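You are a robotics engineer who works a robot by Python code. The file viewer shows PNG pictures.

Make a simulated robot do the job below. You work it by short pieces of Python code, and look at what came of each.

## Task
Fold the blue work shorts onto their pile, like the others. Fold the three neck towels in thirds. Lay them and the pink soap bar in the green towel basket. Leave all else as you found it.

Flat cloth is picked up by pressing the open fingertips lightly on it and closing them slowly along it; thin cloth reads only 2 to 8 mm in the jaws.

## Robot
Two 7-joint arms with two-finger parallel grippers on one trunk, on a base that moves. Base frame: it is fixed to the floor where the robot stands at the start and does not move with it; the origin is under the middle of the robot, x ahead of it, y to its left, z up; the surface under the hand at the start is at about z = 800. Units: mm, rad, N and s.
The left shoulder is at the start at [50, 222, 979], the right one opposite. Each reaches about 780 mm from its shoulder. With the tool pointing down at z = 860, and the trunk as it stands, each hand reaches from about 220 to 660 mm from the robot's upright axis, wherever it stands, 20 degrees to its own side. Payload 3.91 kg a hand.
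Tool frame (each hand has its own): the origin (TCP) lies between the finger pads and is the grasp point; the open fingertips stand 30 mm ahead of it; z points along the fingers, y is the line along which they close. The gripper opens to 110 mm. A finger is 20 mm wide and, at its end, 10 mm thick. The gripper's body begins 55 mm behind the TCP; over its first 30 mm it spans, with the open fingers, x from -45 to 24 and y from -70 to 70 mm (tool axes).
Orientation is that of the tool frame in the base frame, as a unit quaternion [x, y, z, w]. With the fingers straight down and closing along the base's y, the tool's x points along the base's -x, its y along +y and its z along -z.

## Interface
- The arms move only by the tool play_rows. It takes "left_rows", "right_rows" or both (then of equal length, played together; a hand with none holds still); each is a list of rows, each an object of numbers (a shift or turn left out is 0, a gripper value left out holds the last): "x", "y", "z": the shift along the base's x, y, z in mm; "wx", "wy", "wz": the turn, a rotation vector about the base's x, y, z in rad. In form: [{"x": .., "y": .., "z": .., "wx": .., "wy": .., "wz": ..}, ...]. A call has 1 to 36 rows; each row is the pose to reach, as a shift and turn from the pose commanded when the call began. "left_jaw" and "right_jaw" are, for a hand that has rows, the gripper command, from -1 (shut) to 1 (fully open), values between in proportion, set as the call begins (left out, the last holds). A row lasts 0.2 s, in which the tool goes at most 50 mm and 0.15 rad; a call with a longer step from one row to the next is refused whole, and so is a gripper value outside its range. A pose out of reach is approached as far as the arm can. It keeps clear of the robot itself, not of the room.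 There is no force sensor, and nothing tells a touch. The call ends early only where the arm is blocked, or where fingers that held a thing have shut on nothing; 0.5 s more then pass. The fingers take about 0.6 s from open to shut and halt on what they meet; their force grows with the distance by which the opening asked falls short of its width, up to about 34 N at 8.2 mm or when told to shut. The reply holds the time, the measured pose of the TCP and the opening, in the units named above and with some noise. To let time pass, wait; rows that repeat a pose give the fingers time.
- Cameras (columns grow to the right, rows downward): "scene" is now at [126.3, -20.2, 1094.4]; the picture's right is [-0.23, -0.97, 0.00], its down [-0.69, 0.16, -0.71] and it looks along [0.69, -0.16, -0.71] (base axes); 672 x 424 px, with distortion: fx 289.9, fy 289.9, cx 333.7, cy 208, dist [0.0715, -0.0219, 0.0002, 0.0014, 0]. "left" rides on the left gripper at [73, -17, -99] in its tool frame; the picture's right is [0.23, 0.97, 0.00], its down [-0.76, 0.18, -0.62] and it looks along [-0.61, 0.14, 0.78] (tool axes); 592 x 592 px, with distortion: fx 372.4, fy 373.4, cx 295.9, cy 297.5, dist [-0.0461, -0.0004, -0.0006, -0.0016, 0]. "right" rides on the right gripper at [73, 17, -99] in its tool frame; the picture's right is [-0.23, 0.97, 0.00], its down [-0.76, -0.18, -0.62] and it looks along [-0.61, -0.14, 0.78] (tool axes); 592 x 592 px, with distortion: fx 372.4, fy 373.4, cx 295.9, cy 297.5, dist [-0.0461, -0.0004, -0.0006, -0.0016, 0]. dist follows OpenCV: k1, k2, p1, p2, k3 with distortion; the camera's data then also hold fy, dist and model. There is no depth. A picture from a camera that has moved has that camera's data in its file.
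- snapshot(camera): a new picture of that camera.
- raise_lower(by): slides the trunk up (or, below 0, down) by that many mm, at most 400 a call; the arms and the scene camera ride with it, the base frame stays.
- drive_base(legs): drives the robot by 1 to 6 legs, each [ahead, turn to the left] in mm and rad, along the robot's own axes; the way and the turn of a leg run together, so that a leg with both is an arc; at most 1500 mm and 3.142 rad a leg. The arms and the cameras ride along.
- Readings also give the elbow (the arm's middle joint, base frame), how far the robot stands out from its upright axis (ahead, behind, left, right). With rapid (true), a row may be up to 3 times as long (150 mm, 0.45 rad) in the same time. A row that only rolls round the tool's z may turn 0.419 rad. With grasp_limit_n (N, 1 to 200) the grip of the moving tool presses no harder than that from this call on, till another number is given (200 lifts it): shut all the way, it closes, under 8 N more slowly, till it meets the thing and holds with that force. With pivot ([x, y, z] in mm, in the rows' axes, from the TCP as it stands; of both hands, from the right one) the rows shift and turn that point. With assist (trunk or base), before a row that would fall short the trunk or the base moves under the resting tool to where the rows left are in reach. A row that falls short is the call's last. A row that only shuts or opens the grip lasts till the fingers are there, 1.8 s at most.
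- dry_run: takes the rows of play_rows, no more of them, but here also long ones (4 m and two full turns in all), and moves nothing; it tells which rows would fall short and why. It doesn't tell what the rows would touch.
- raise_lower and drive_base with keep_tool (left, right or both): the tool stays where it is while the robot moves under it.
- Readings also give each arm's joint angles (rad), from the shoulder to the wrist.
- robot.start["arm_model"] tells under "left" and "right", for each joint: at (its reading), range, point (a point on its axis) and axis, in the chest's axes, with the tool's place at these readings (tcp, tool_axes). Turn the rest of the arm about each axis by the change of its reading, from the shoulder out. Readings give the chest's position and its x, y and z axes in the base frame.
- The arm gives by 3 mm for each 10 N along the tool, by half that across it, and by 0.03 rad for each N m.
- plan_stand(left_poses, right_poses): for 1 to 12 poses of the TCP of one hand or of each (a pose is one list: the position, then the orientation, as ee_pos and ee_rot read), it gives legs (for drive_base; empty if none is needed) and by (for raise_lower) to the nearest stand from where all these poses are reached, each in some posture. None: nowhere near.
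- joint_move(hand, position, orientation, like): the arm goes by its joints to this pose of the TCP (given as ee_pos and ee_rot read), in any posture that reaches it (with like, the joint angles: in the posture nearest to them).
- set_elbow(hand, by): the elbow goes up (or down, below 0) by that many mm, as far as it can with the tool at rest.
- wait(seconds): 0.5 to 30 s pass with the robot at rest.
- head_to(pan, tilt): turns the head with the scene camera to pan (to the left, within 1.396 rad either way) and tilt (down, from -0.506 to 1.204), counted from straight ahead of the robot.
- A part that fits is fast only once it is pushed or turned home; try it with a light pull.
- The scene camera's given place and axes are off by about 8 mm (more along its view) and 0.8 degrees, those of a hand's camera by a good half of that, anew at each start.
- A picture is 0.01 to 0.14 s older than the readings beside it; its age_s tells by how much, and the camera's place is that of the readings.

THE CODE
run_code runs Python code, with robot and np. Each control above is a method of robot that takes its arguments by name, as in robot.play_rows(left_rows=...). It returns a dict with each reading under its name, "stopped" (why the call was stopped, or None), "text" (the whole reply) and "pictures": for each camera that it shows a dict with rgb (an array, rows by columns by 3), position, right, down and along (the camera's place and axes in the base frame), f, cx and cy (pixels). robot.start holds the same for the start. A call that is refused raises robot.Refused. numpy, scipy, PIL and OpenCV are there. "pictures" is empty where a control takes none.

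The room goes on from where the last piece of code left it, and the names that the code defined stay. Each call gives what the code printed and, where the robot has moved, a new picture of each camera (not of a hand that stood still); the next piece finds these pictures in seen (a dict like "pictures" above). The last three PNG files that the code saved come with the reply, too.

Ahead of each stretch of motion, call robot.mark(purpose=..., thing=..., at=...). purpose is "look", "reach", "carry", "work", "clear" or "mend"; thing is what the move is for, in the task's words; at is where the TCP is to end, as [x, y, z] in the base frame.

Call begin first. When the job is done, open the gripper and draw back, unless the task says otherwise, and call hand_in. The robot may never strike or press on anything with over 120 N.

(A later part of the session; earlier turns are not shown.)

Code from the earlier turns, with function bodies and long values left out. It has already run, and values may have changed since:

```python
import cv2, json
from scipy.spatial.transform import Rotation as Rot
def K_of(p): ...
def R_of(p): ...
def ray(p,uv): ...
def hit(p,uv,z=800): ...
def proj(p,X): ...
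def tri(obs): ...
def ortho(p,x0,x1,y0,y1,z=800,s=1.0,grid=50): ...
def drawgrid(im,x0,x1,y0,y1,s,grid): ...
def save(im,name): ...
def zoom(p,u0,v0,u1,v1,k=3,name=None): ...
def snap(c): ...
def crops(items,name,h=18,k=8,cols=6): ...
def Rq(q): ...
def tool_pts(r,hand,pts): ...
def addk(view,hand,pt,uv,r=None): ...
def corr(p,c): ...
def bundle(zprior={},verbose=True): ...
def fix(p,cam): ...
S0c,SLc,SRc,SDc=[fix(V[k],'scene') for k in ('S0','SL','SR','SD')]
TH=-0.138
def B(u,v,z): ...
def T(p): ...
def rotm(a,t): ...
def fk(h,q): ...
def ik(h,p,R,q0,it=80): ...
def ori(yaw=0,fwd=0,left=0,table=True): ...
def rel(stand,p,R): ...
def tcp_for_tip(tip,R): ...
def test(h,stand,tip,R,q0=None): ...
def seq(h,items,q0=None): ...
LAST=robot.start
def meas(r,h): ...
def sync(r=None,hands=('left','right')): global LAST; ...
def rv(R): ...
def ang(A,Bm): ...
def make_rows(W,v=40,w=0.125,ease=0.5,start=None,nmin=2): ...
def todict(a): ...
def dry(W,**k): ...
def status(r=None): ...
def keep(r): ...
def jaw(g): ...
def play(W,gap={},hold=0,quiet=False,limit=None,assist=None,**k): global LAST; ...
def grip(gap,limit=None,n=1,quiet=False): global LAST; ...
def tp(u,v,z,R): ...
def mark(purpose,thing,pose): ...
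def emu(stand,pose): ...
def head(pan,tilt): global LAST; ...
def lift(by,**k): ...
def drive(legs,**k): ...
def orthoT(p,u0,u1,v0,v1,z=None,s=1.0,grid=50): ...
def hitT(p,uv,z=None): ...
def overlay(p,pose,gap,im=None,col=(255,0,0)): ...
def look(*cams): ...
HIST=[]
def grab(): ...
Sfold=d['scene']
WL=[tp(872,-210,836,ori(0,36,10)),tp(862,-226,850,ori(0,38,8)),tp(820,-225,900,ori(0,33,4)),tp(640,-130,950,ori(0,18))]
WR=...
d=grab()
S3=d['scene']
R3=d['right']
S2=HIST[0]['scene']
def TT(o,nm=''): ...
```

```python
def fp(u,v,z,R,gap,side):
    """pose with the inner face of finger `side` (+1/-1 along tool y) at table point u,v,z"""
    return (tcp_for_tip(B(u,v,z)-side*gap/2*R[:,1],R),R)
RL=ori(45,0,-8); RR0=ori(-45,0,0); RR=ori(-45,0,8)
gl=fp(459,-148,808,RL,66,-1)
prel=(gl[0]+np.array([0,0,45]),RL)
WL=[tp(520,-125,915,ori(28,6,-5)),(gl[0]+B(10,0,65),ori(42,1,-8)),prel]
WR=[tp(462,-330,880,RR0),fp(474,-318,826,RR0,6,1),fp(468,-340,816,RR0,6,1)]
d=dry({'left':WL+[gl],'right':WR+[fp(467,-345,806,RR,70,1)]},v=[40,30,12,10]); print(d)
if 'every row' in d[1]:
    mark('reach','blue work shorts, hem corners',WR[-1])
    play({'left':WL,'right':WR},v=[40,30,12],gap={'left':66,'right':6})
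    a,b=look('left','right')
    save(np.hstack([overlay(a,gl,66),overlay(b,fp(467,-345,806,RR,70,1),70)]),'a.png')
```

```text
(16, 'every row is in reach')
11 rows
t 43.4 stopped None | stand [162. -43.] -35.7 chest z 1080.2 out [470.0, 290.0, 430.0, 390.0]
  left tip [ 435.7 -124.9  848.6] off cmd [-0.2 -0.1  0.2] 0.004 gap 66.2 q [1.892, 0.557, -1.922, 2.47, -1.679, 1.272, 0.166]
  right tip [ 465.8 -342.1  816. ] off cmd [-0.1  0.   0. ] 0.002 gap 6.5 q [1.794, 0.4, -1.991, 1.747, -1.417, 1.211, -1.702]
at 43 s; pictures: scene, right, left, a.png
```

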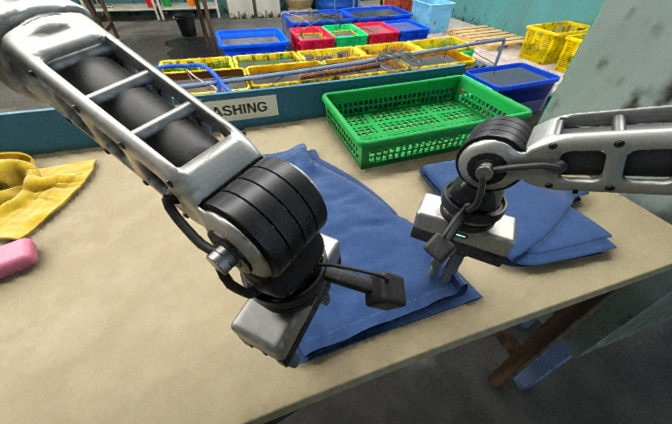

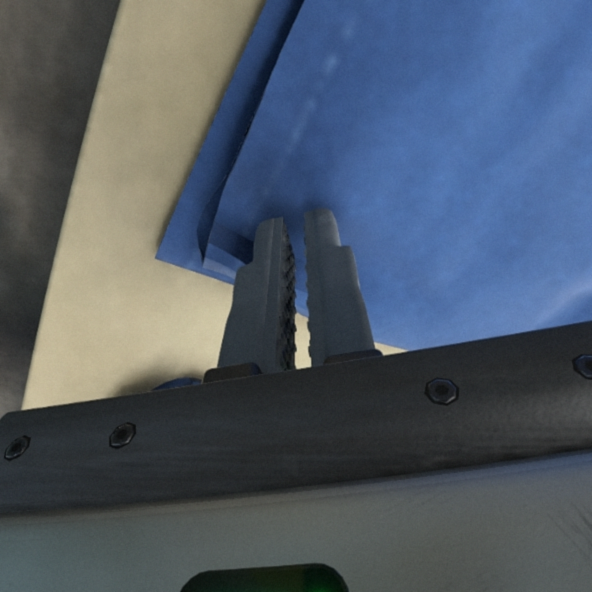

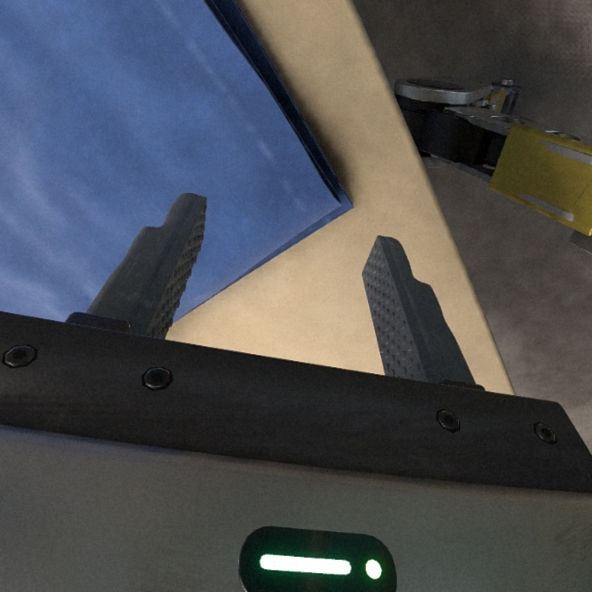

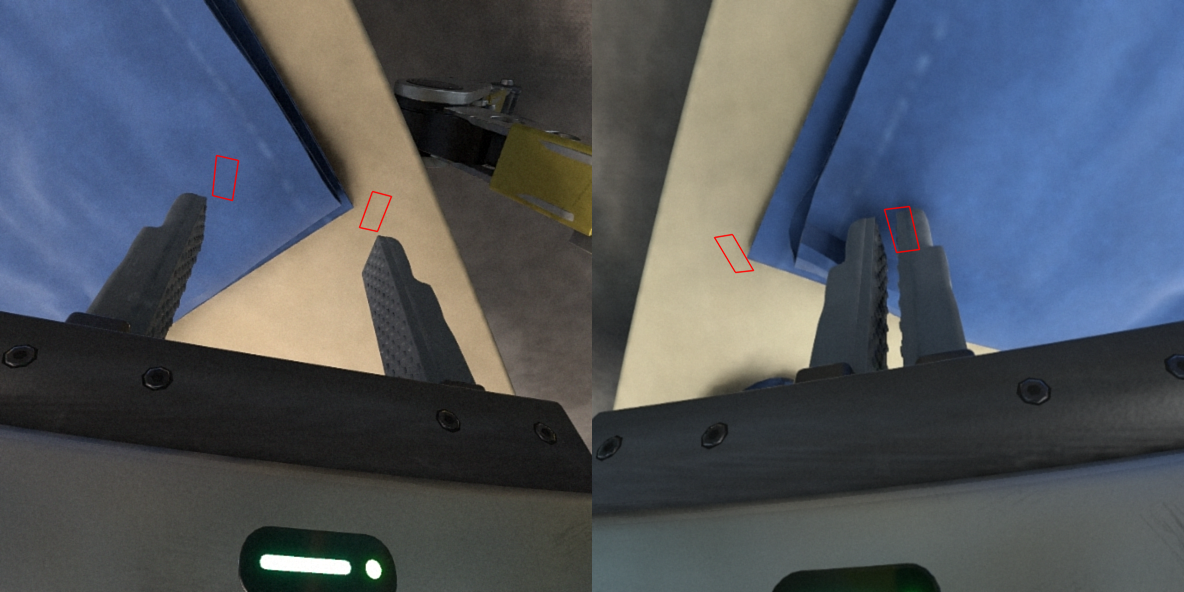

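```python
d=grab()
print('R corners',np.round(hitT(d['right'],[(156,259)],800)),np.round(hitT(d['right'],[(203,266)],812)),'L corners',np.round(hitT(d['left'],[(352,207)],799)),np.round(hitT(d['left'],[(342,203)],808)))
RR=ori(-45,0,9); RL=ori(45,0,-9)
gl=fp(458,-148,807,RL,66,-1)
gr=fp(466,-346,808,RR,72,1)
mark('reach','blue work shorts, hem corners',gr)
play({'left':[(gl[0]+np.array([0,0,12]),RL),gl],'right':[fp(466,-346,819,ori(-45,0,4),72,1),gr]},v=[16,6],gap={'right':72})
```

```text
R corners [[ 421. -393.  800.]] [[ 440. -377.  812.]] L corners [[ 418. -106.  799.]] [[ 419. -114.  808.]]
8 rows
t 45.5 stopped None | stand [162. -43.] -35.7 chest z 1079.7 out [470.0, 290.0, 420.0, 450.0]
  left tip [ 434.8 -124.3  806.1] off cmd [0.  0.5 4.3] 0.01 gap 65.8 q [1.798, 0.517, -2.035, 2.452, -1.869, 1.229, 0.241]
  right tip [ 440.2 -371.4  806.7] off cmd [-0.5 -0.1  4.4] 0.01 gap 72.2 q [1.775, 0.628, -2.014, 1.871, -1.464, 1.073, -1.799]
at 45 s; pictures: scene, right, left
```

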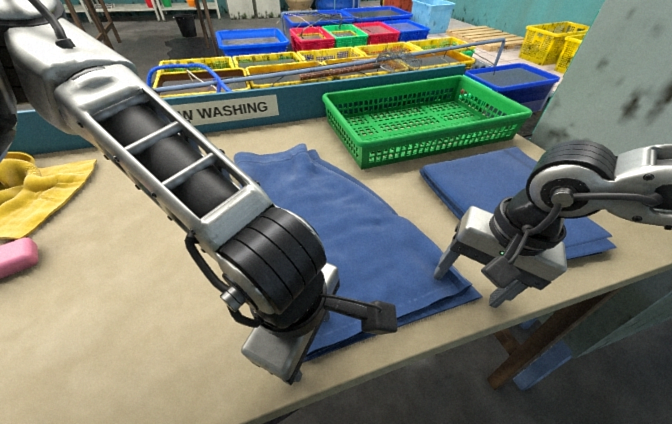

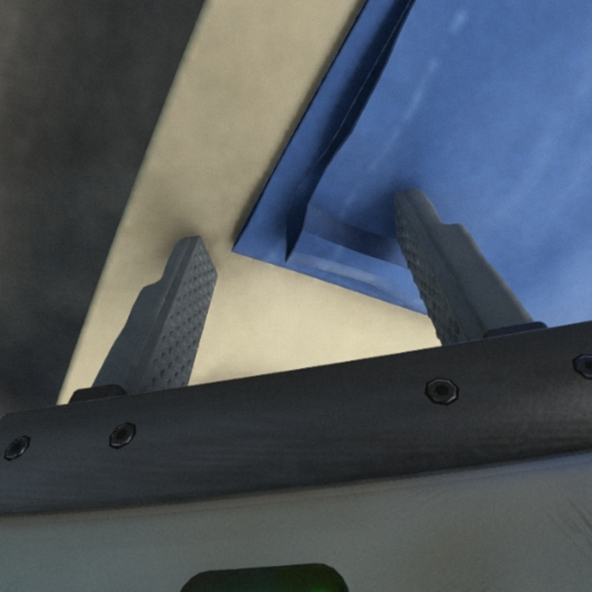

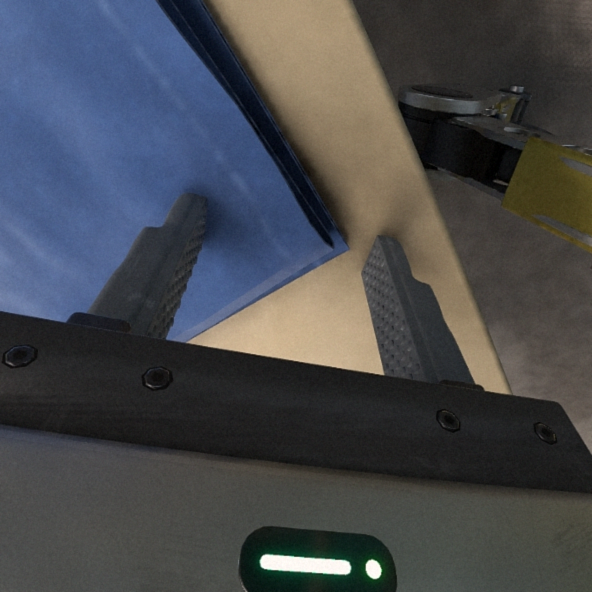

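```python
RR=ori(-45,0,15); RL=ori(45,0,-15)
gl=fp(458,-148,808,RL,50,-1); gr=fp(466,-346,809,RR,54,1)
play({'left':[gl],'right':[gr]},v=6,ease=0,gap={'left':50,'right':54},limit=30)
a,b=look('left','right')
save(np.hstack([zoom(a,150,120,450,340,2),zoom(b,150,120,450,340,2)]),'a.png')
```

```text
2 rows
t 46.3 stopped None | stand [162. -43.] -35.7 chest z 1079.7 out [460.0, 290.0, 420.0, 460.0]
  left tip [ 432.6 -123.   807.6] off cmd [-7.5  7.1  6.4] 0.043 gap 52.1 q [1.794, 0.506, -2.049, 2.505, -1.974, 1.257, 0.318]
  right tip [ 442.  -369.4  808.5] off cmd [-4.9 -4.3  6.7] 0.034 gap 55.0 q [1.751, 0.681, -1.993, 1.887, -1.466, 1.016, -1.831]
at 46 s; pictures: scene, right, left, a.png
```

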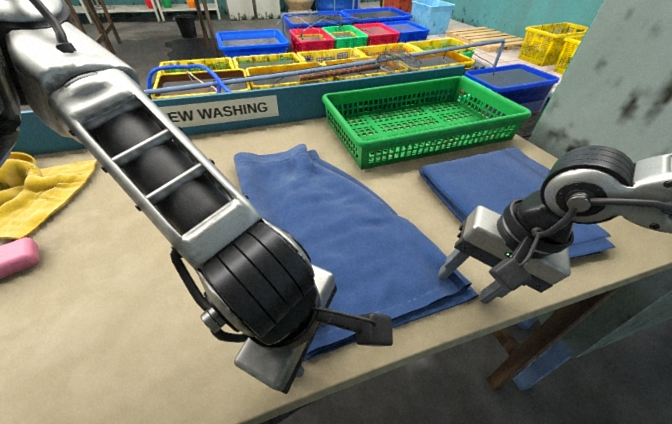

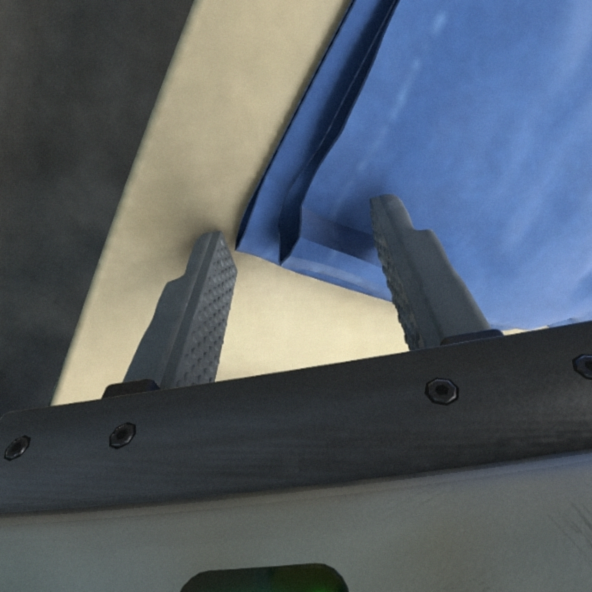

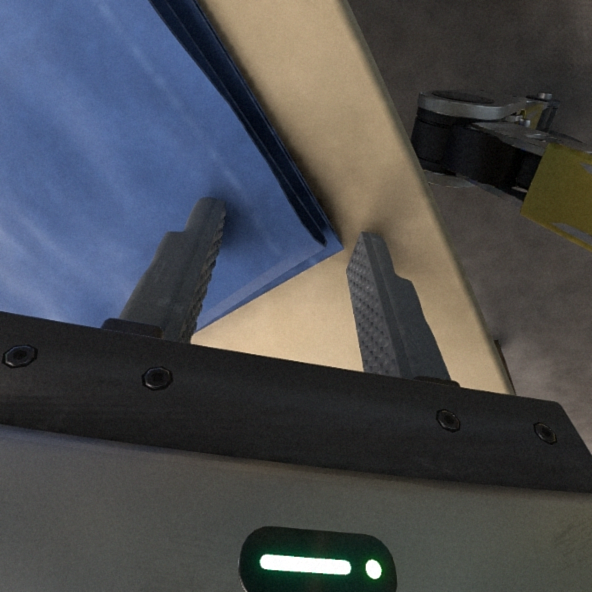

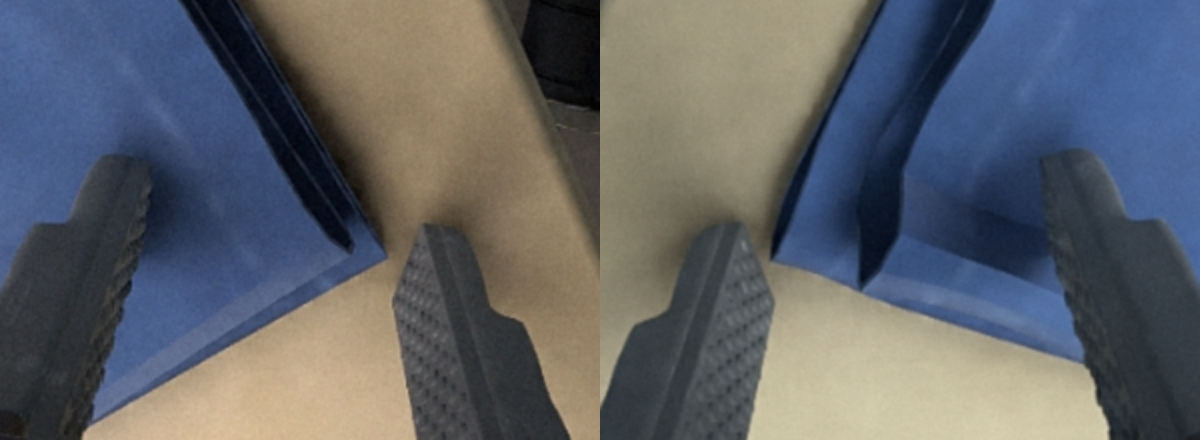

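```python
ZC=799.8
RR=ori(-45,0,6); RL=ori(45,0,-6)
l1=tp(435,-125.5,802.6,RL); r1_=tp(444,-367.5,802.7,RR)
l2=tp(444,-134.5,802.6,RL); r2=tp(453,-358.5,802.7,RR)
play({'left':[l1,l2],'right':[r1_,r2]},v=[4,4],w=0.08,ease=0,gap={'left':0,'right':0},limit=7.5)
a,b=look('left','right')
l3=tp(447,-137.5,804,RL); r3=tp(456,-355.5,804,RR)
play({'left':[l3],'right':[r3]},v=2,ease=0,gap={'left':0,'right':0},limit=200)
save(np.hstack([zoom(a,150,120,450,340,2),zoom(b,150,120,450,340,2)]),'a.png')
```

```text
6 rows
t 47.9 stopped None | stand [162. -43.] -35.7 chest z 1078.6 out [470.0, 290.0, 420.0, 430.0]
  left tip [ 444.1 -134.2  803.5] off cmd [0.1 0.2 0.9] 0.004 gap 34.2 q [1.806, 0.517, -2.033, 2.374, -1.784, 1.201, 0.134]
  right tip [ 453.2 -358.5  803. ] off cmd [0.2 0.  0.3] 0.003 gap 37.4 q [1.765, 0.538, -2.002, 1.822, -1.464, 1.11, -1.754]
3 rows
t 49.0 stopped None | stand [162. -43.] -35.7 chest z 1078.6 out [470.0, 290.0, 420.0, 420.0]
  left tip [ 446.7 -137.3  805.1] off cmd [-0.4  0.2  1.1] 0.004 gap 5.0 q [1.808, 0.518, -2.028, 2.367, -1.782, 1.201, 0.127]
  right tip [ 456.3 -355.2  804.4] off cmd [0.3 0.2 0.4] 0.002 gap 7.3 q [1.763, 0.527, -1.995, 1.813, -1.459, 1.112, -1.752]
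at 49 s; pictures: scene, right, left, a.png
```

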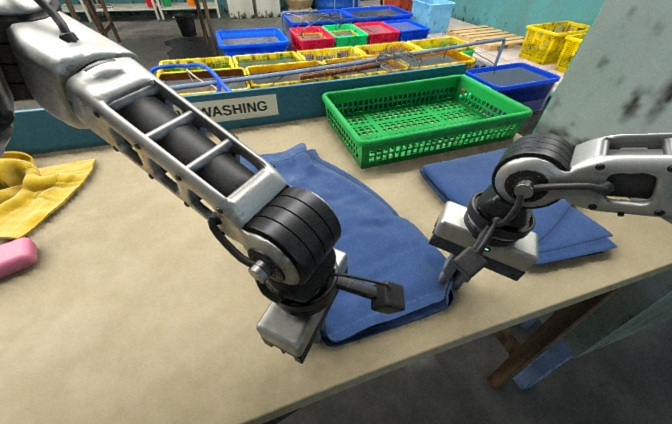

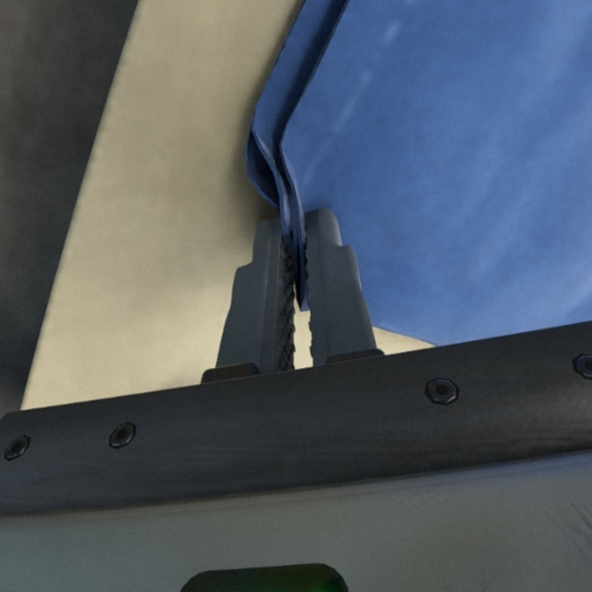

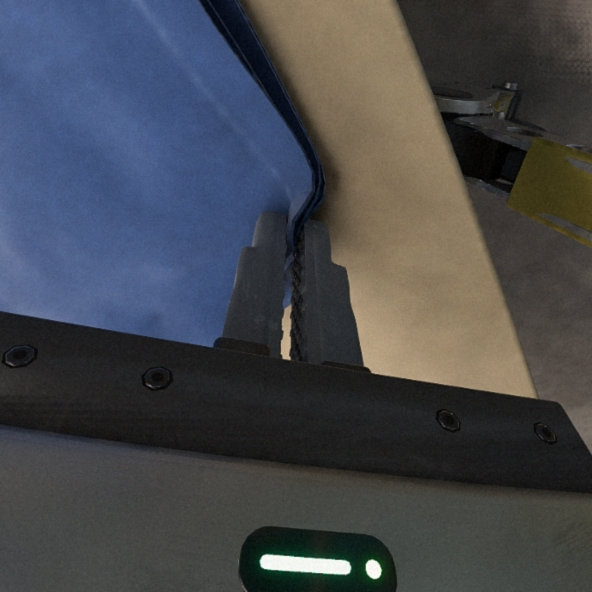

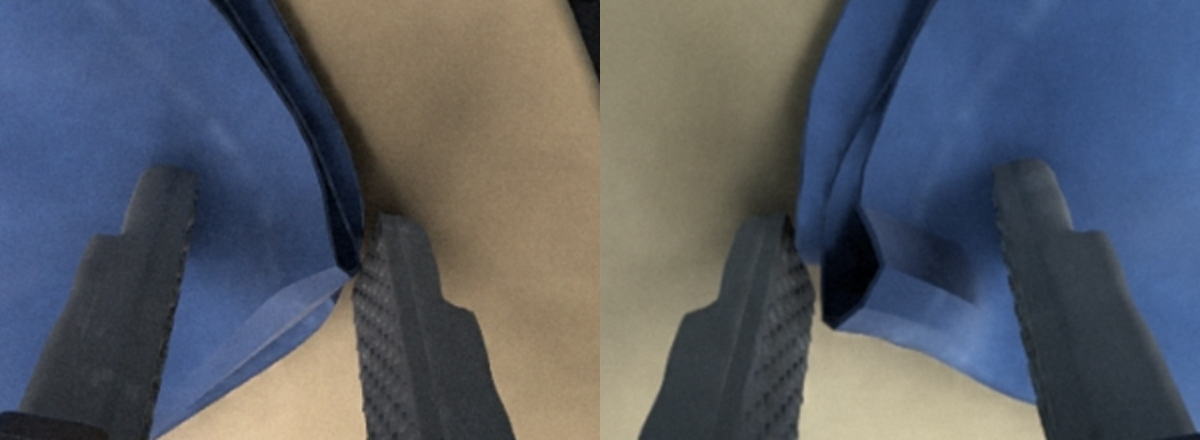

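```python
def lean(yaw,az,tilt):
    """yaw (table frame), then fingers leaned by `tilt` deg toward table direction `az` deg"""
    a=np.radians(az)+TH; ax=np.array([np.sin(a),-np.cos(a),0])
    return Rot.from_rotvec(ax*np.radians(tilt)).as_matrix()@ori(yaw)
def pair(u,v,z,psi,sep,RLh,RRh,dz=0):
    e=np.array([-np.sin(np.radians(psi)),np.cos(np.radians(psi))])*sep/2
    return tp(u+e[0],v+e[1],z+dz,RLh),tp(u-e[0],v-e[1],z-dz,RRh)
path=[pair(475,-246,880,0,217,lean(52,-90,3),lean(-52,90,3)),
      pair(545,-230,1040,-8,215,lean(60,-20,8),lean(-78,-20,8)),
      pair(590,-190,1200,-38,214,lean(42,-30,20),lean(-122,-20,15)),
      pair(565,-110,1280,-90,213,lean(0,-30,25),lean(-170,-10,18))]
WL=[a for a,b in path]; WR=[b for a,b in path]
print(dry({'left':WL,'right':WR},v=38))
lay=[pair(562,-180,1225,-90,213,lean(0,-35,22),lean(-170,-30,15)),
     pair(560,-300,1110,-90,213,lean(5,-45,22),lean(-175,-50,10)),
     pair(560,-400,1030,-90,213,lean(10,-50,25),lean(-178,-60,10))]
print(dry({'left':WL+[a for a,b in lay],'right':WR+[b for a,b in lay]},v=38))
st2=(196,-91,-70,1080)
fin=[lay[-1],pair(560,-520,930,-90,213,lean(15,-60,22),lean(-185,-70,12)),pair(560,-625,840,-90,213,lean(20,-60,24),lean(-190,-70,18))]
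print(dry({'left':WL+[a for a,b in lay]+[emu(st2,a) for a,b in fin],'right':WR+[b for a,b in lay]+[emu(st2,b) for a,b in fin]},v=38))
```

```text
(22, "right hand would fall short: row 21, 22 (row 21: the arm would meet the robot's body; short by 8.0 mm and 0.035 rad; no clear posture reaches the last pose from here; it does with the base -100.0 mm ahead and 0.0 to the left and the trunk moved by 150.0; it does with the tool turned by [0.244, 0.017, 0.07] rad about the base axes; with assist the robot looks for a place from which the rows are in reach)")
(32, "right hand would fall short: row 21, 22, 23, 24, 25, 26, 27, 28, 29, 30, 31, 32 (row 21: the arm would meet the robot's body; short by 20.0 mm and 0.087 rad; another posture of the arm reaches the last pose; with assist the robot looks for a place from which the rows are in reach)")
(50, "right hand would fall short: row 15, 16, 17, 18 (row 15: the arm would meet the robot's body; short by 17.0 mm and 0.07 rad; another posture of the arm reaches the last pose; with assist the robot looks for a place from which the rows are in reach)")
at 49 s; pictures: scene
```

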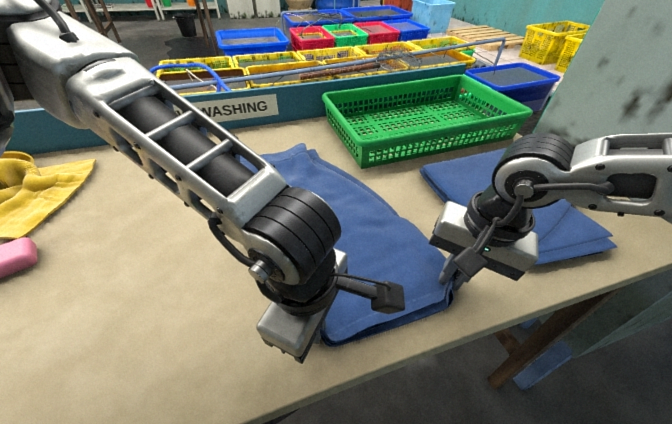

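```python
def both(path): return {'left':[a for a,b in path],'right':[b for a,b in path]}
for (u,v,tl,tr,azr) in [(600,-140,32,25,20),(610,-160,35,25,20),(590,-160,32,30,30),(580,-140,30,30,45),(620,-130,38,35,30)]:
    path=[pair(475,-246,880,0,217,lean(52,-90,3),lean(-52,90,3)),
      pair(545,-235,1040,-8,215,lean(60,-20,8),lean(-78,0,8)),
      pair(600,-205,1200,-38,214,lean(42,-30,22),lean(-122,10,18)),
      pair(u,v,1275,-90,213,lean(0,-30,tl),lean(-168,azr,tr))]
    lay=[pair((u+560)/2+5,v-70,1220,-90,213,lean(0,-35,tl-3),lean(-170,0,20)),
     pair(562,-320,1110,-90,213,lean(5,-45,25),lean(-175,-40,10)),
     pair(560,-400,1030,-90,213,lean(10,-50,28),lean(-178,-60,10))]
    print(u,v,dry(both(path+lay+[(emu(st2,a),emu(st2,b)) for a,b in fin]),v=38))
```

```text
600 -140 (49, 'every row is in reach')
610 -160 (49, 'every row is in reach')
590 -160 (49, 'every row is in reach')
580 -140 (51, 'every row is in reach')
620 -130 (51, 'every row is in reach')
at 49 s; pictures: scene
```

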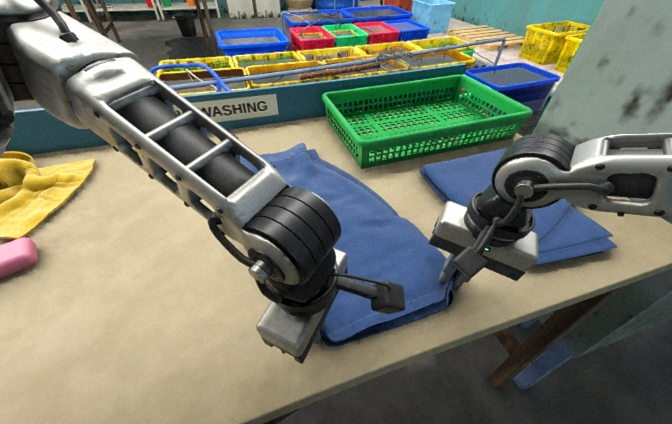

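```python
path=[pair(475,-246,880,0,217,lean(52,-90,3),lean(-52,90,3)),
      pair(545,-235,1040,-8,215,lean(60,-20,8),lean(-78,0,8)),
      pair(600,-205,1200,-38,214,lean(42,-30,22),lean(-122,10,18)),
      pair(585,-135,1275,-90,213,lean(0,-30,31),lean(-168,40,29))]
d=dry(both(path),v=34); print(d)
if 'every row' in d[1]:
    mark('carry','blue work shorts',path[-1][1])
    play(both(path),v=34,w=0.11)
    head(0.45,0.75)
```

```text
(23, 'every row is in reach')
25 rows
t 54.5 stopped None | stand [162. -43.] -35.7 chest z 1079.1 out [500.0, 290.0, 440.0, 300.0]
  left tip [ 691.5 -135.8 1274.4] off cmd [-0.1 -1.  -0.6] 0.007 gap 4.9 q [2.471, 0.593, -1.625, 1.222, -1.384, 1.845, -1.895]
  right tip [ 478.3 -135.1 1275. ] off cmd [-0.2 -0.2 -0. ] 0.004 gap 4.8 q [2.655, 0.119, -1.672, 1.187, -0.496, 1.456, 0.407]
at 57 s; pictures: scene, right, left
```

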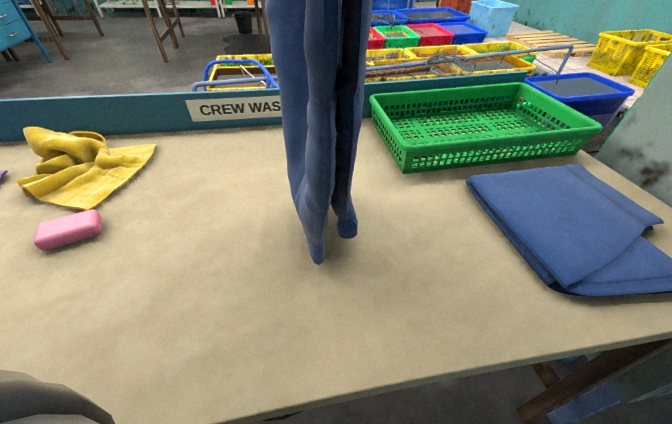

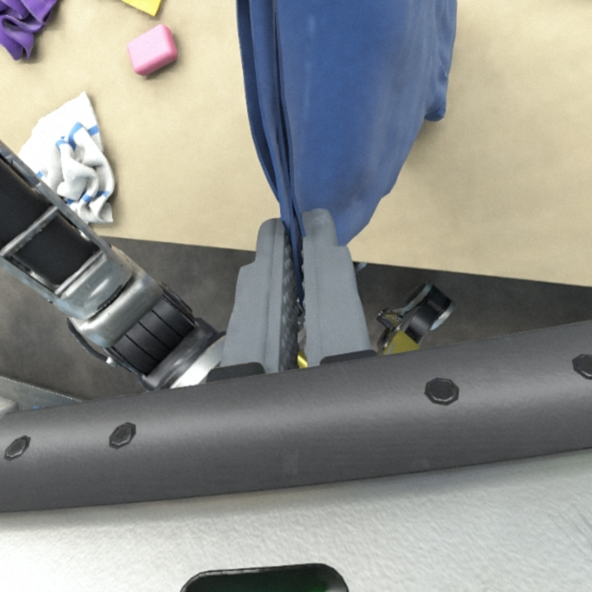

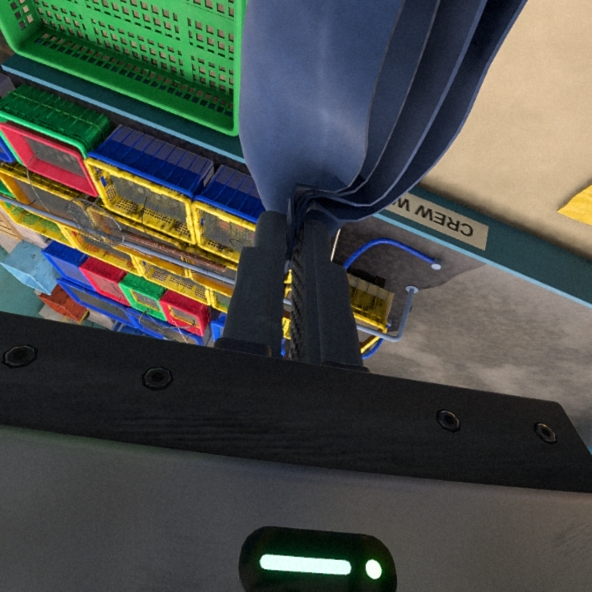

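```python
d=grab(); HANG=d
lay=[pair(583,-150,1238,-90,213,lean(0,-30,30),lean(-168,30,27)),
     pair(573,-210,1218,-90,213,lean(0,-35,29),lean(-170,10,21)),
     pair(565,-285,1165,-90,213,lean(3,-42,27),lean(-173,-20,13))]
d=dry(both(lay),v=24); print(d)
if 'every row' in d[1]:
    mark('carry','blue work shorts',fin[-1][1])
    play(both(lay),v=24)
```

```text
(10, 'every row is in reach')
10 rows
t 60.5 stopped None | stand [162. -43.] -35.7 chest z 1079.8 out [570.0, 290.0, 370.0, 350.0]
  left tip [ 671.6 -285.6 1164.9] off cmd [ 0.  -0.6 -0.1] 0.003 gap 4.9 q [2.22, 0.353, -1.655, 1.182, -1.375, 1.58, -1.63]
  right tip [ 458.7 -284.7 1165. ] off cmd [ 0.1  0.3 -0. ] 0.003 gap 4.8 q [2.646, 0.279, -1.937, 1.513, -0.73, 1.517, 0.339]
at 61 s; pictures: scene, right, left
```

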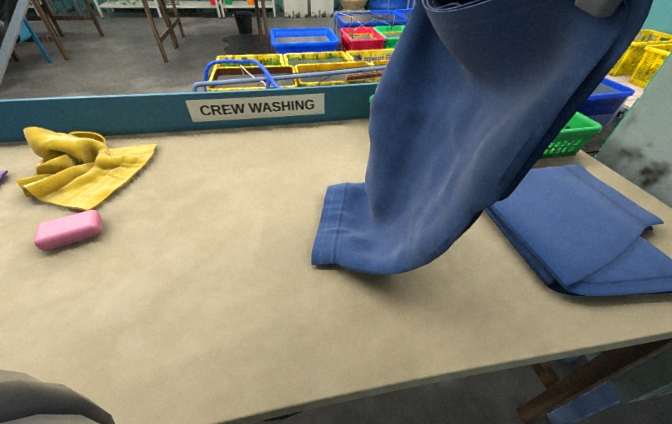

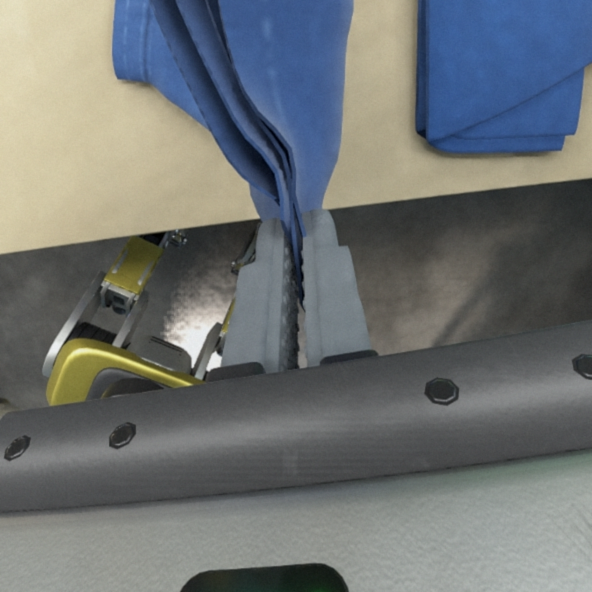

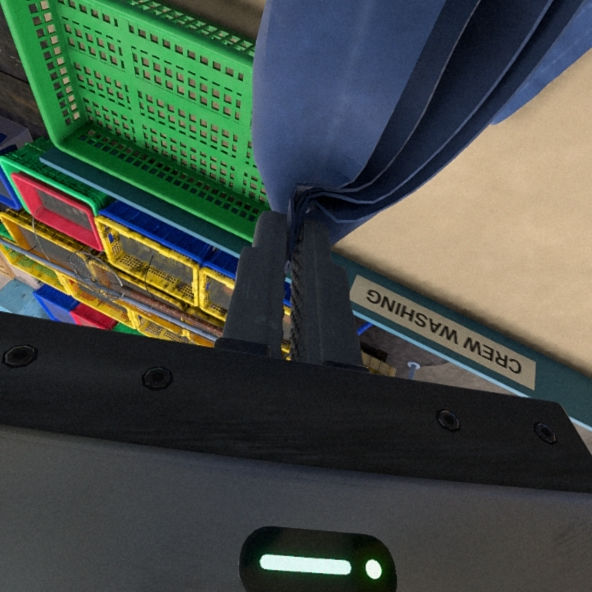

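```python
d=grab()
print('waist',np.round(hitT(d['scene'],[(312,264),(327,185)],815)))
for z in (100,300,500,700,800): print(z,np.round(hitT(d['right'],[(62,342),(130,353),(200,382),(48,390)],z)[:,:2]).tolist())
save(orthoT(d['right'],370,720,-760,-50,z=820,s=1.8),'a.png')
save(orthoT(d['left'],740,1120,-800,-280,z=870,s=1.8),'b.png')
```

```text
waist [[ 558. -109.  815.]
 [ 756. -166.  815.]]
100 [[-153.0, 612.0], [-236.0, 376.0], [-410.0, 146.0], [-362.0, 757.0]]
300 [[-44.0, 464.0], [-113.0, 267.0], [-258.0, 75.0], [-219.0, 584.0]]
500 [[64.0, 315.0], [9.0, 158.0], [-107.0, 4.0], [-75.0, 412.0]]
700 [[173.0, 167.0], [131.0, 48.0], [44.0, -67.0], [68.0, 239.0]]
800 [[227.0, 92.0], [193.0, -6.0], [120.0, -103.0], [140.0, 153.0]]
at 61 s; pictures: a.png, b.png
```

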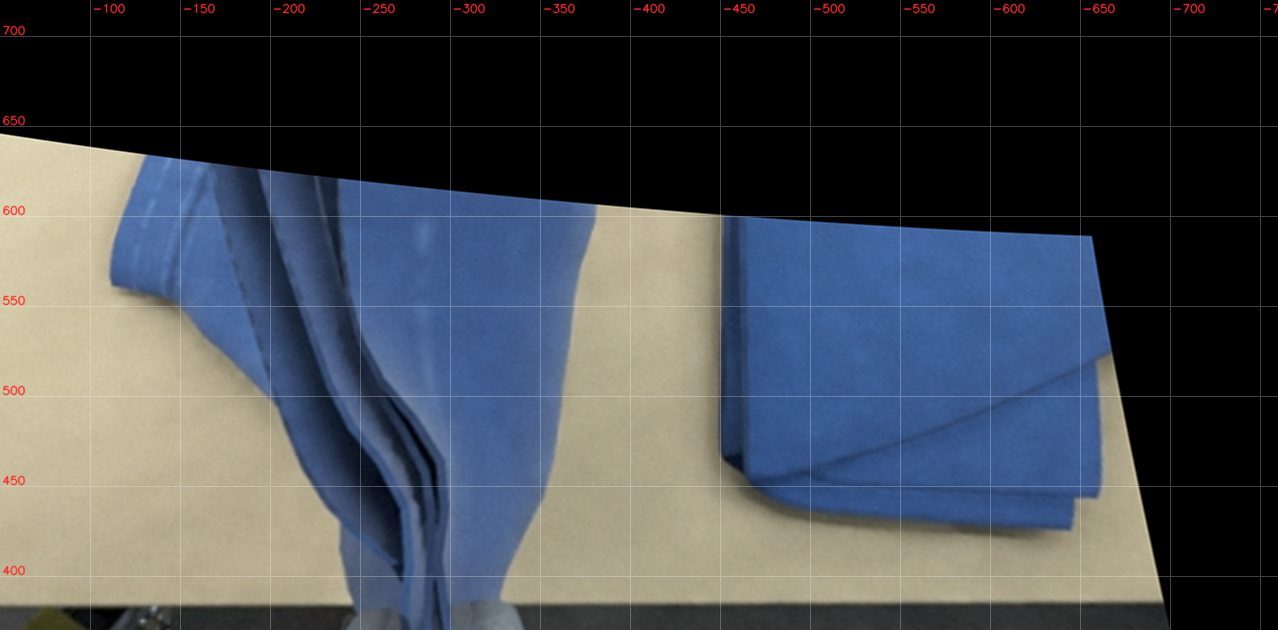

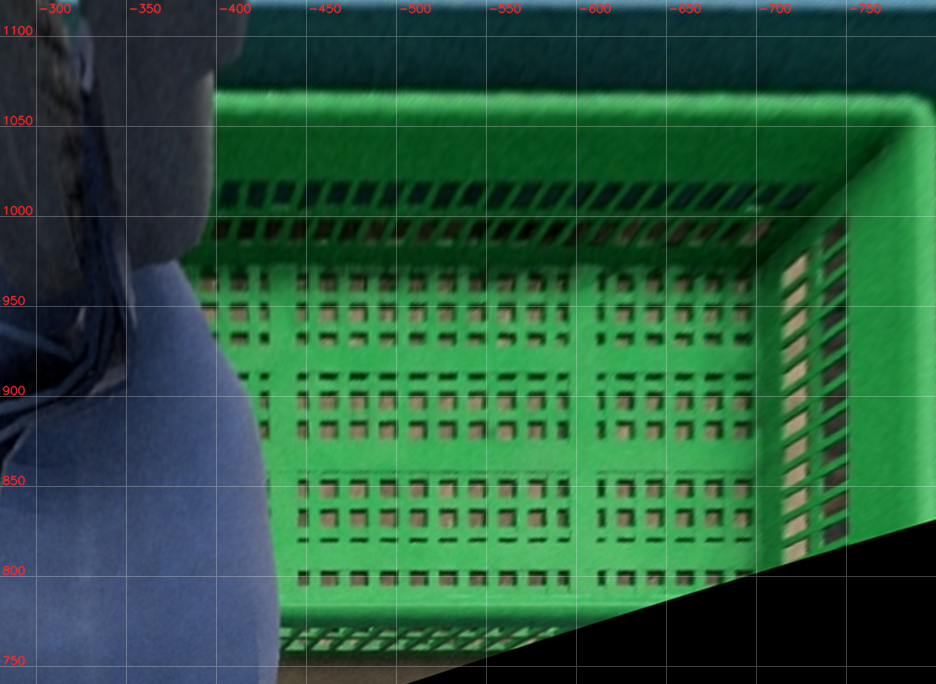

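```python
Rprev=d['right']
lay=[pair(557,-360,1105,-90,213,lean(7,-47,28),lean(-176,-45,11)),pair(554,-425,1045,-90,213,lean(10,-52,33),lean(-178,-60,12))]
dd=dry(both(lay),v=26); print(dd)
if 'every row' in dd[1]:
    play(both(lay),v=26)
    b=look('right')
    save(np.hstack([zoom(Rprev,0,200,300,430,2),zoom(b,0,200,300,430,2)]),'a.png')
```

```text
(9, 'every row is in reach')
9 rows
t 63.5 stopped None | stand [162. -43.] -35.7 chest z 1079.2 out [640.0, 290.0, 300.0, 420.0]
  left tip [ 659.9 -424.9 1044.7] off cmd [-0.6  0.2 -0.4] 0.004 gap 4.9 q [1.96, 0.086, -1.719, 1.014, -1.536, 1.216, -1.377]
  right tip [ 447.7 -424.8 1044.5] off cmd [-0.1  0.1 -0.5] 0.008 gap 4.8 q [2.485, 0.475, -2.192, 1.693, -1.002, 1.37, 0.276]
at 64 s; pictures: scene, right, left, a.png
```

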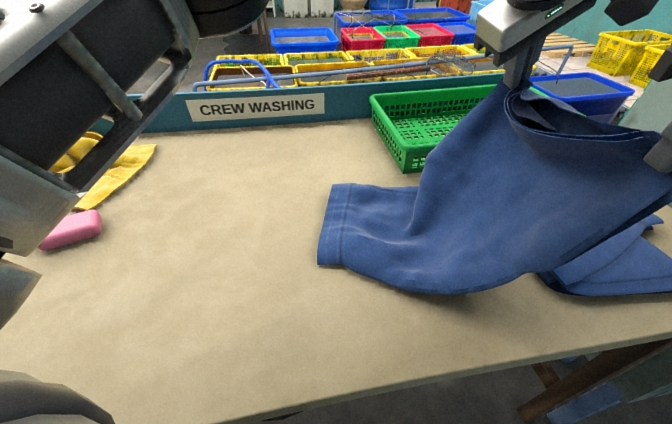

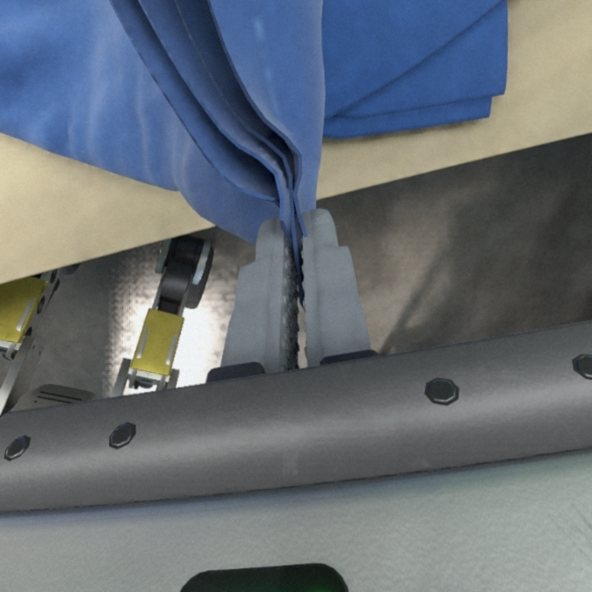

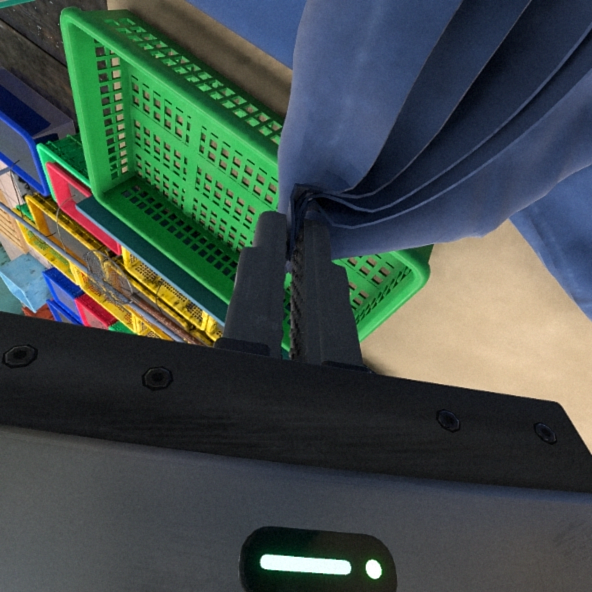

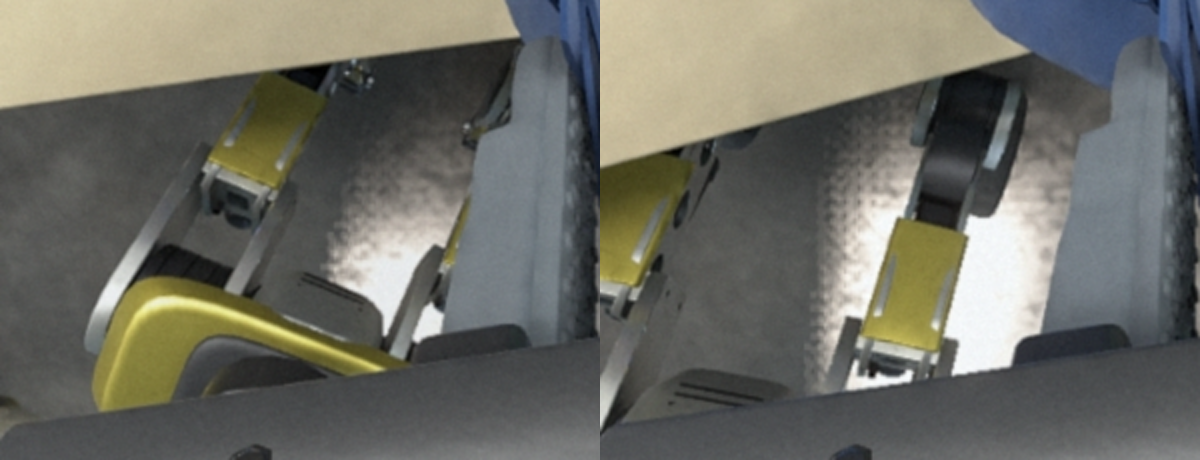

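```python
d=grab(); Rn=d['right']
def rob(X):
    x,y,hd=LAST['robot x, y, heading']; return np.round(Rot.from_euler('z',-hd).apply(np.asarray(X)-[x,y,0]))
for a_,b_ in [((163,247),(47,282)),((139,293),(20,343)),((152,337),(38,392)),((182,350),(80,400))]:
    X,e=tri([(Rprev,a_),(Rn,b_)]); print(rob(X),e)
for z in (60,150): print('wheel',rob(hit(Rn,(186,268),z)),rob(hit(HANG['right'],(430,305),z)))
for z in (400,500,600,700,800,900): print(z,[rob(hit(Rprev,uv,z)).tolist() for uv in [(45,368),(100,272),(62,342),(200,382),(220,325)]])
print('waist',np.round(hitT(d['scene'],[(318,264),(330,185)],815)))
```

```text
[ 93.  87. 572.] [array([0.7, 1.5]), array([-1.3, -1.7])]
[ 25.  86. 659.] [array([0.5, 0.9]), array([-0.8, -1. ])]
[ -9.  31. 720.] [array([-0.3, -0.5]), array([0.5, 0.6])]
[-16. -28. 713.] [array([-0.2, -0.3]), array([0.3, 0.3])]
wheel [ -62. -144.   60.] [  75. -195.   60.]
wheel [ -17. -141.  150.] [  94. -176.  150.]
400 [[-488.0, 285.0, 400.0], [-118.0, 228.0, 400.0], [-375.0, 262.0, 400.0], [-327.0, -135.0, 400.0], [-119.0, -107.0, 400.0]]
500 [[-388.0, 254.0, 500.0], [-59.0, 203.0, 500.0], [-288.0, 234.0, 500.0], [-245.0, -119.0, 500.0], [-60.0, -95.0, 500.0]]
600 [[-288.0, 222.0, 600.0], [-0.0, 179.0, 600.0], [-200.0, 205.0, 600.0], [-163.0, -104.0, 600.0], [-1.0, -83.0, 600.0]]
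700 [[-188.0, 191.0, 700.0], [59.0, 154.0, 700.0], [-113.0, 176.0, 700.0], [-81.0, -89.0, 700.0], [58.0, -70.0, 700.0]]
800 [[-88.0, 160.0, 800.0], [118.0, 129.0, 800.0], [-25.0, 148.0, 800.0], [1.0, -73.0, 800.0], [117.0, -58.0, 800.0]]
900 [[12.0, 129.0, 900.0], [177.0, 104.0, 900.0], [62.0, 119.0, 900.0], [83.0, -58.0, 900.0], [176.0, -46.0, 900.0]]
waist [[ 556. -118.  815.]
 [ 754. -173.  815.]]
at 64 s; pictures: none, as the robot has not moved
```

```python
mark('carry','blue work shorts',pair(557,-623,843,-90,213,ori(0),ori(0))[1])
drive([[42,-0.60]],keep_tool='both')
fin=[pair(555,-510,985,-90,213,lean(16,-58,26),lean(-184,-70,12)),pair(557,-585,905,-90,213,lean(24,-60,22),lean(-192,-75,16)),pair(557,-623,846,-90,213,lean(30,-60,22),lean(-200,-75,20))]
dd=dry(both(fin),v=26); print(dd)
if 'every row' in dd[1]:
    play(both(fin),v=26)
    s_=head(0.42,0.75)
    save(orthoT(s_,370,850,-800,-50,z=825,s=1.6),'a.png')
```

```text
drive took 7.1
t 70.6 stopped None | stand [189. -73.] -70.6 chest z 1079.1 out [500.0, 290.0, 550.0, 290.0]
  left tip [ 659.3 -427.9 1044.8] off cmd [0. 0. 0.] 0.0 gap 4.9 q [2.281, 1.101, -1.918, 1.923, -1.695, 1.478, -0.96]
  right tip [ 446.6 -426.8 1044.8] off cmd [0. 0. 0.] 0.0 gap 4.8 q [2.318, -0.182, -1.887, 1.215, -0.913, 1.375, 0.002]
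(13, 'every row is in reach')
13 rows
t 73.9 stopped None | stand [189. -73.] -70.6 chest z 1079.8 out [700.0, 290.0, 400.0, 290.0]
  left tip [ 663.  -622.8  846.9] off cmd [-0.6  0.4  0.8] 0.006 gap 5.0 q [1.66, 0.456, -1.918, 0.874, -1.543, 1.068, -0.93]
  right tip [ 450.4 -622.8  846.5] off cmd [-0.1  0.2  0.5] 0.003 gap 4.9 q [1.7, -0.253, -2.063, 0.688, -1.381, 1.157, 0.068]
at 76 s; pictures: scene, right, left, a.png
```

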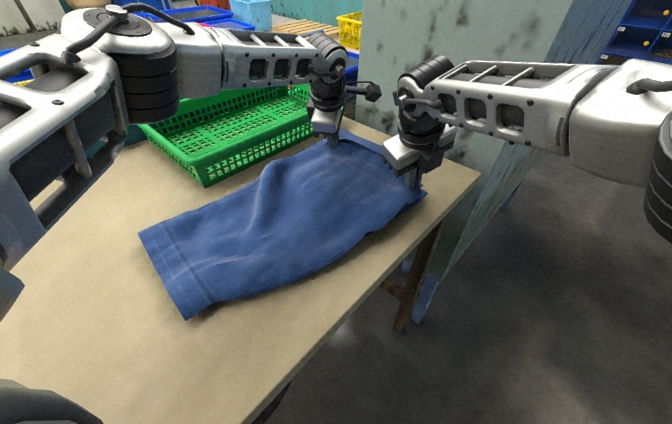

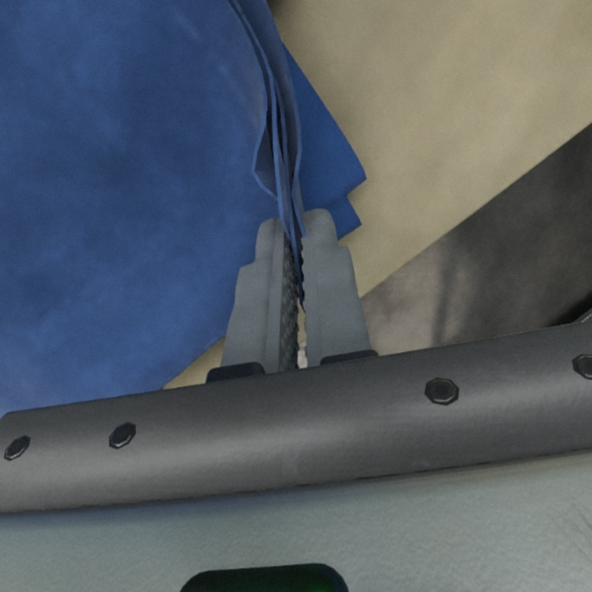

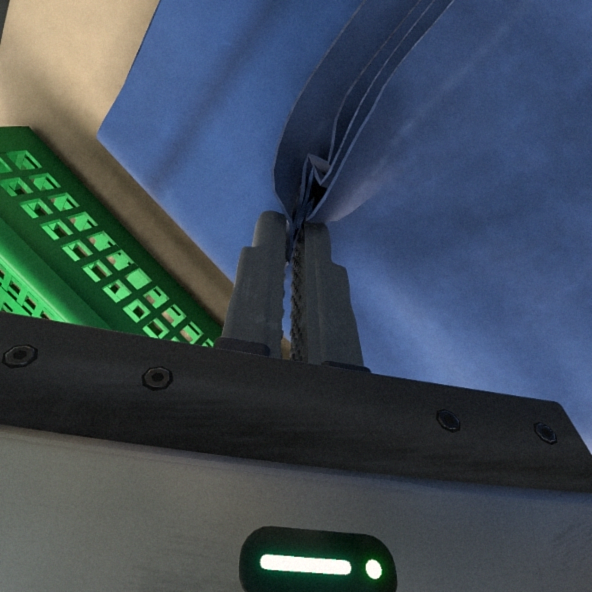

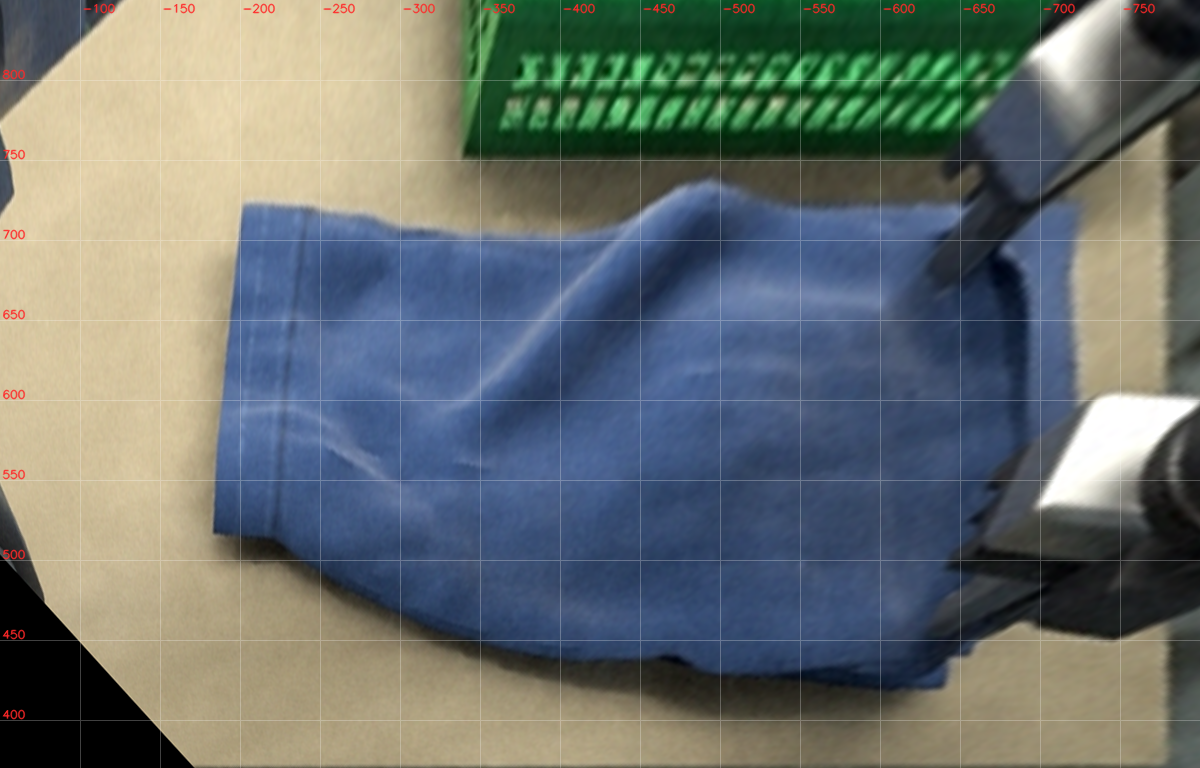

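```python
WL=[tp(667,-636,843,lean(30,-60,26)),tp(686,-674,843,lean(30,-58,38)),tp(680,-672,890,lean(28,-58,38)),tp(640,-520,985,lean(5,-60,22))]
WR=[tp(446,-628,843,lean(-200,-75,22)),tp(420,-664,843,lean(-200,-78,29)),tp(420,-660,890,lean(-195,-78,29)),tp(390,-520,985,lean(-140,-75,12))]
dd=dry({'left':WL,'right':WR},v=[6,15,30,45]); print(dd)
if 'every row' in dd[1]:
    mark('clear','blue work shorts',WL[-1])
    play({'left':WL,'right':WR},v=[6,15,30,45],gap={'left':30,'right':30})
    s_=look('scene')
    save(orthoT(s_,370,850,-800,-50,z=830,s=1.6),'a.png')
    zoom(s_,130,210,290,340,6,'b.png')
```

```text
(16, 'every row is in reach')
16 rows
t 80.4 stopped None | stand [189. -73.] -70.6 chest z 1078.5 out [600.0, 290.0, 490.0, 290.0]
  left tip [ 640.1 -519.6  985.2] off cmd [0.1 0.5 0.2] 0.005 gap 30.1 q [2.061, 0.791, -1.939, 1.496, -1.525, 1.33, -1.145]
  right tip [ 389.9 -519.5  985.4] off cmd [-0.2  0.5  0.4] 0.005 gap 29.9 q [2.073, 0.031, -1.857, 1.299, -1.215, 1.41, -0.738]
at 80 s; pictures: scene, right, left, a.png, b.png
```

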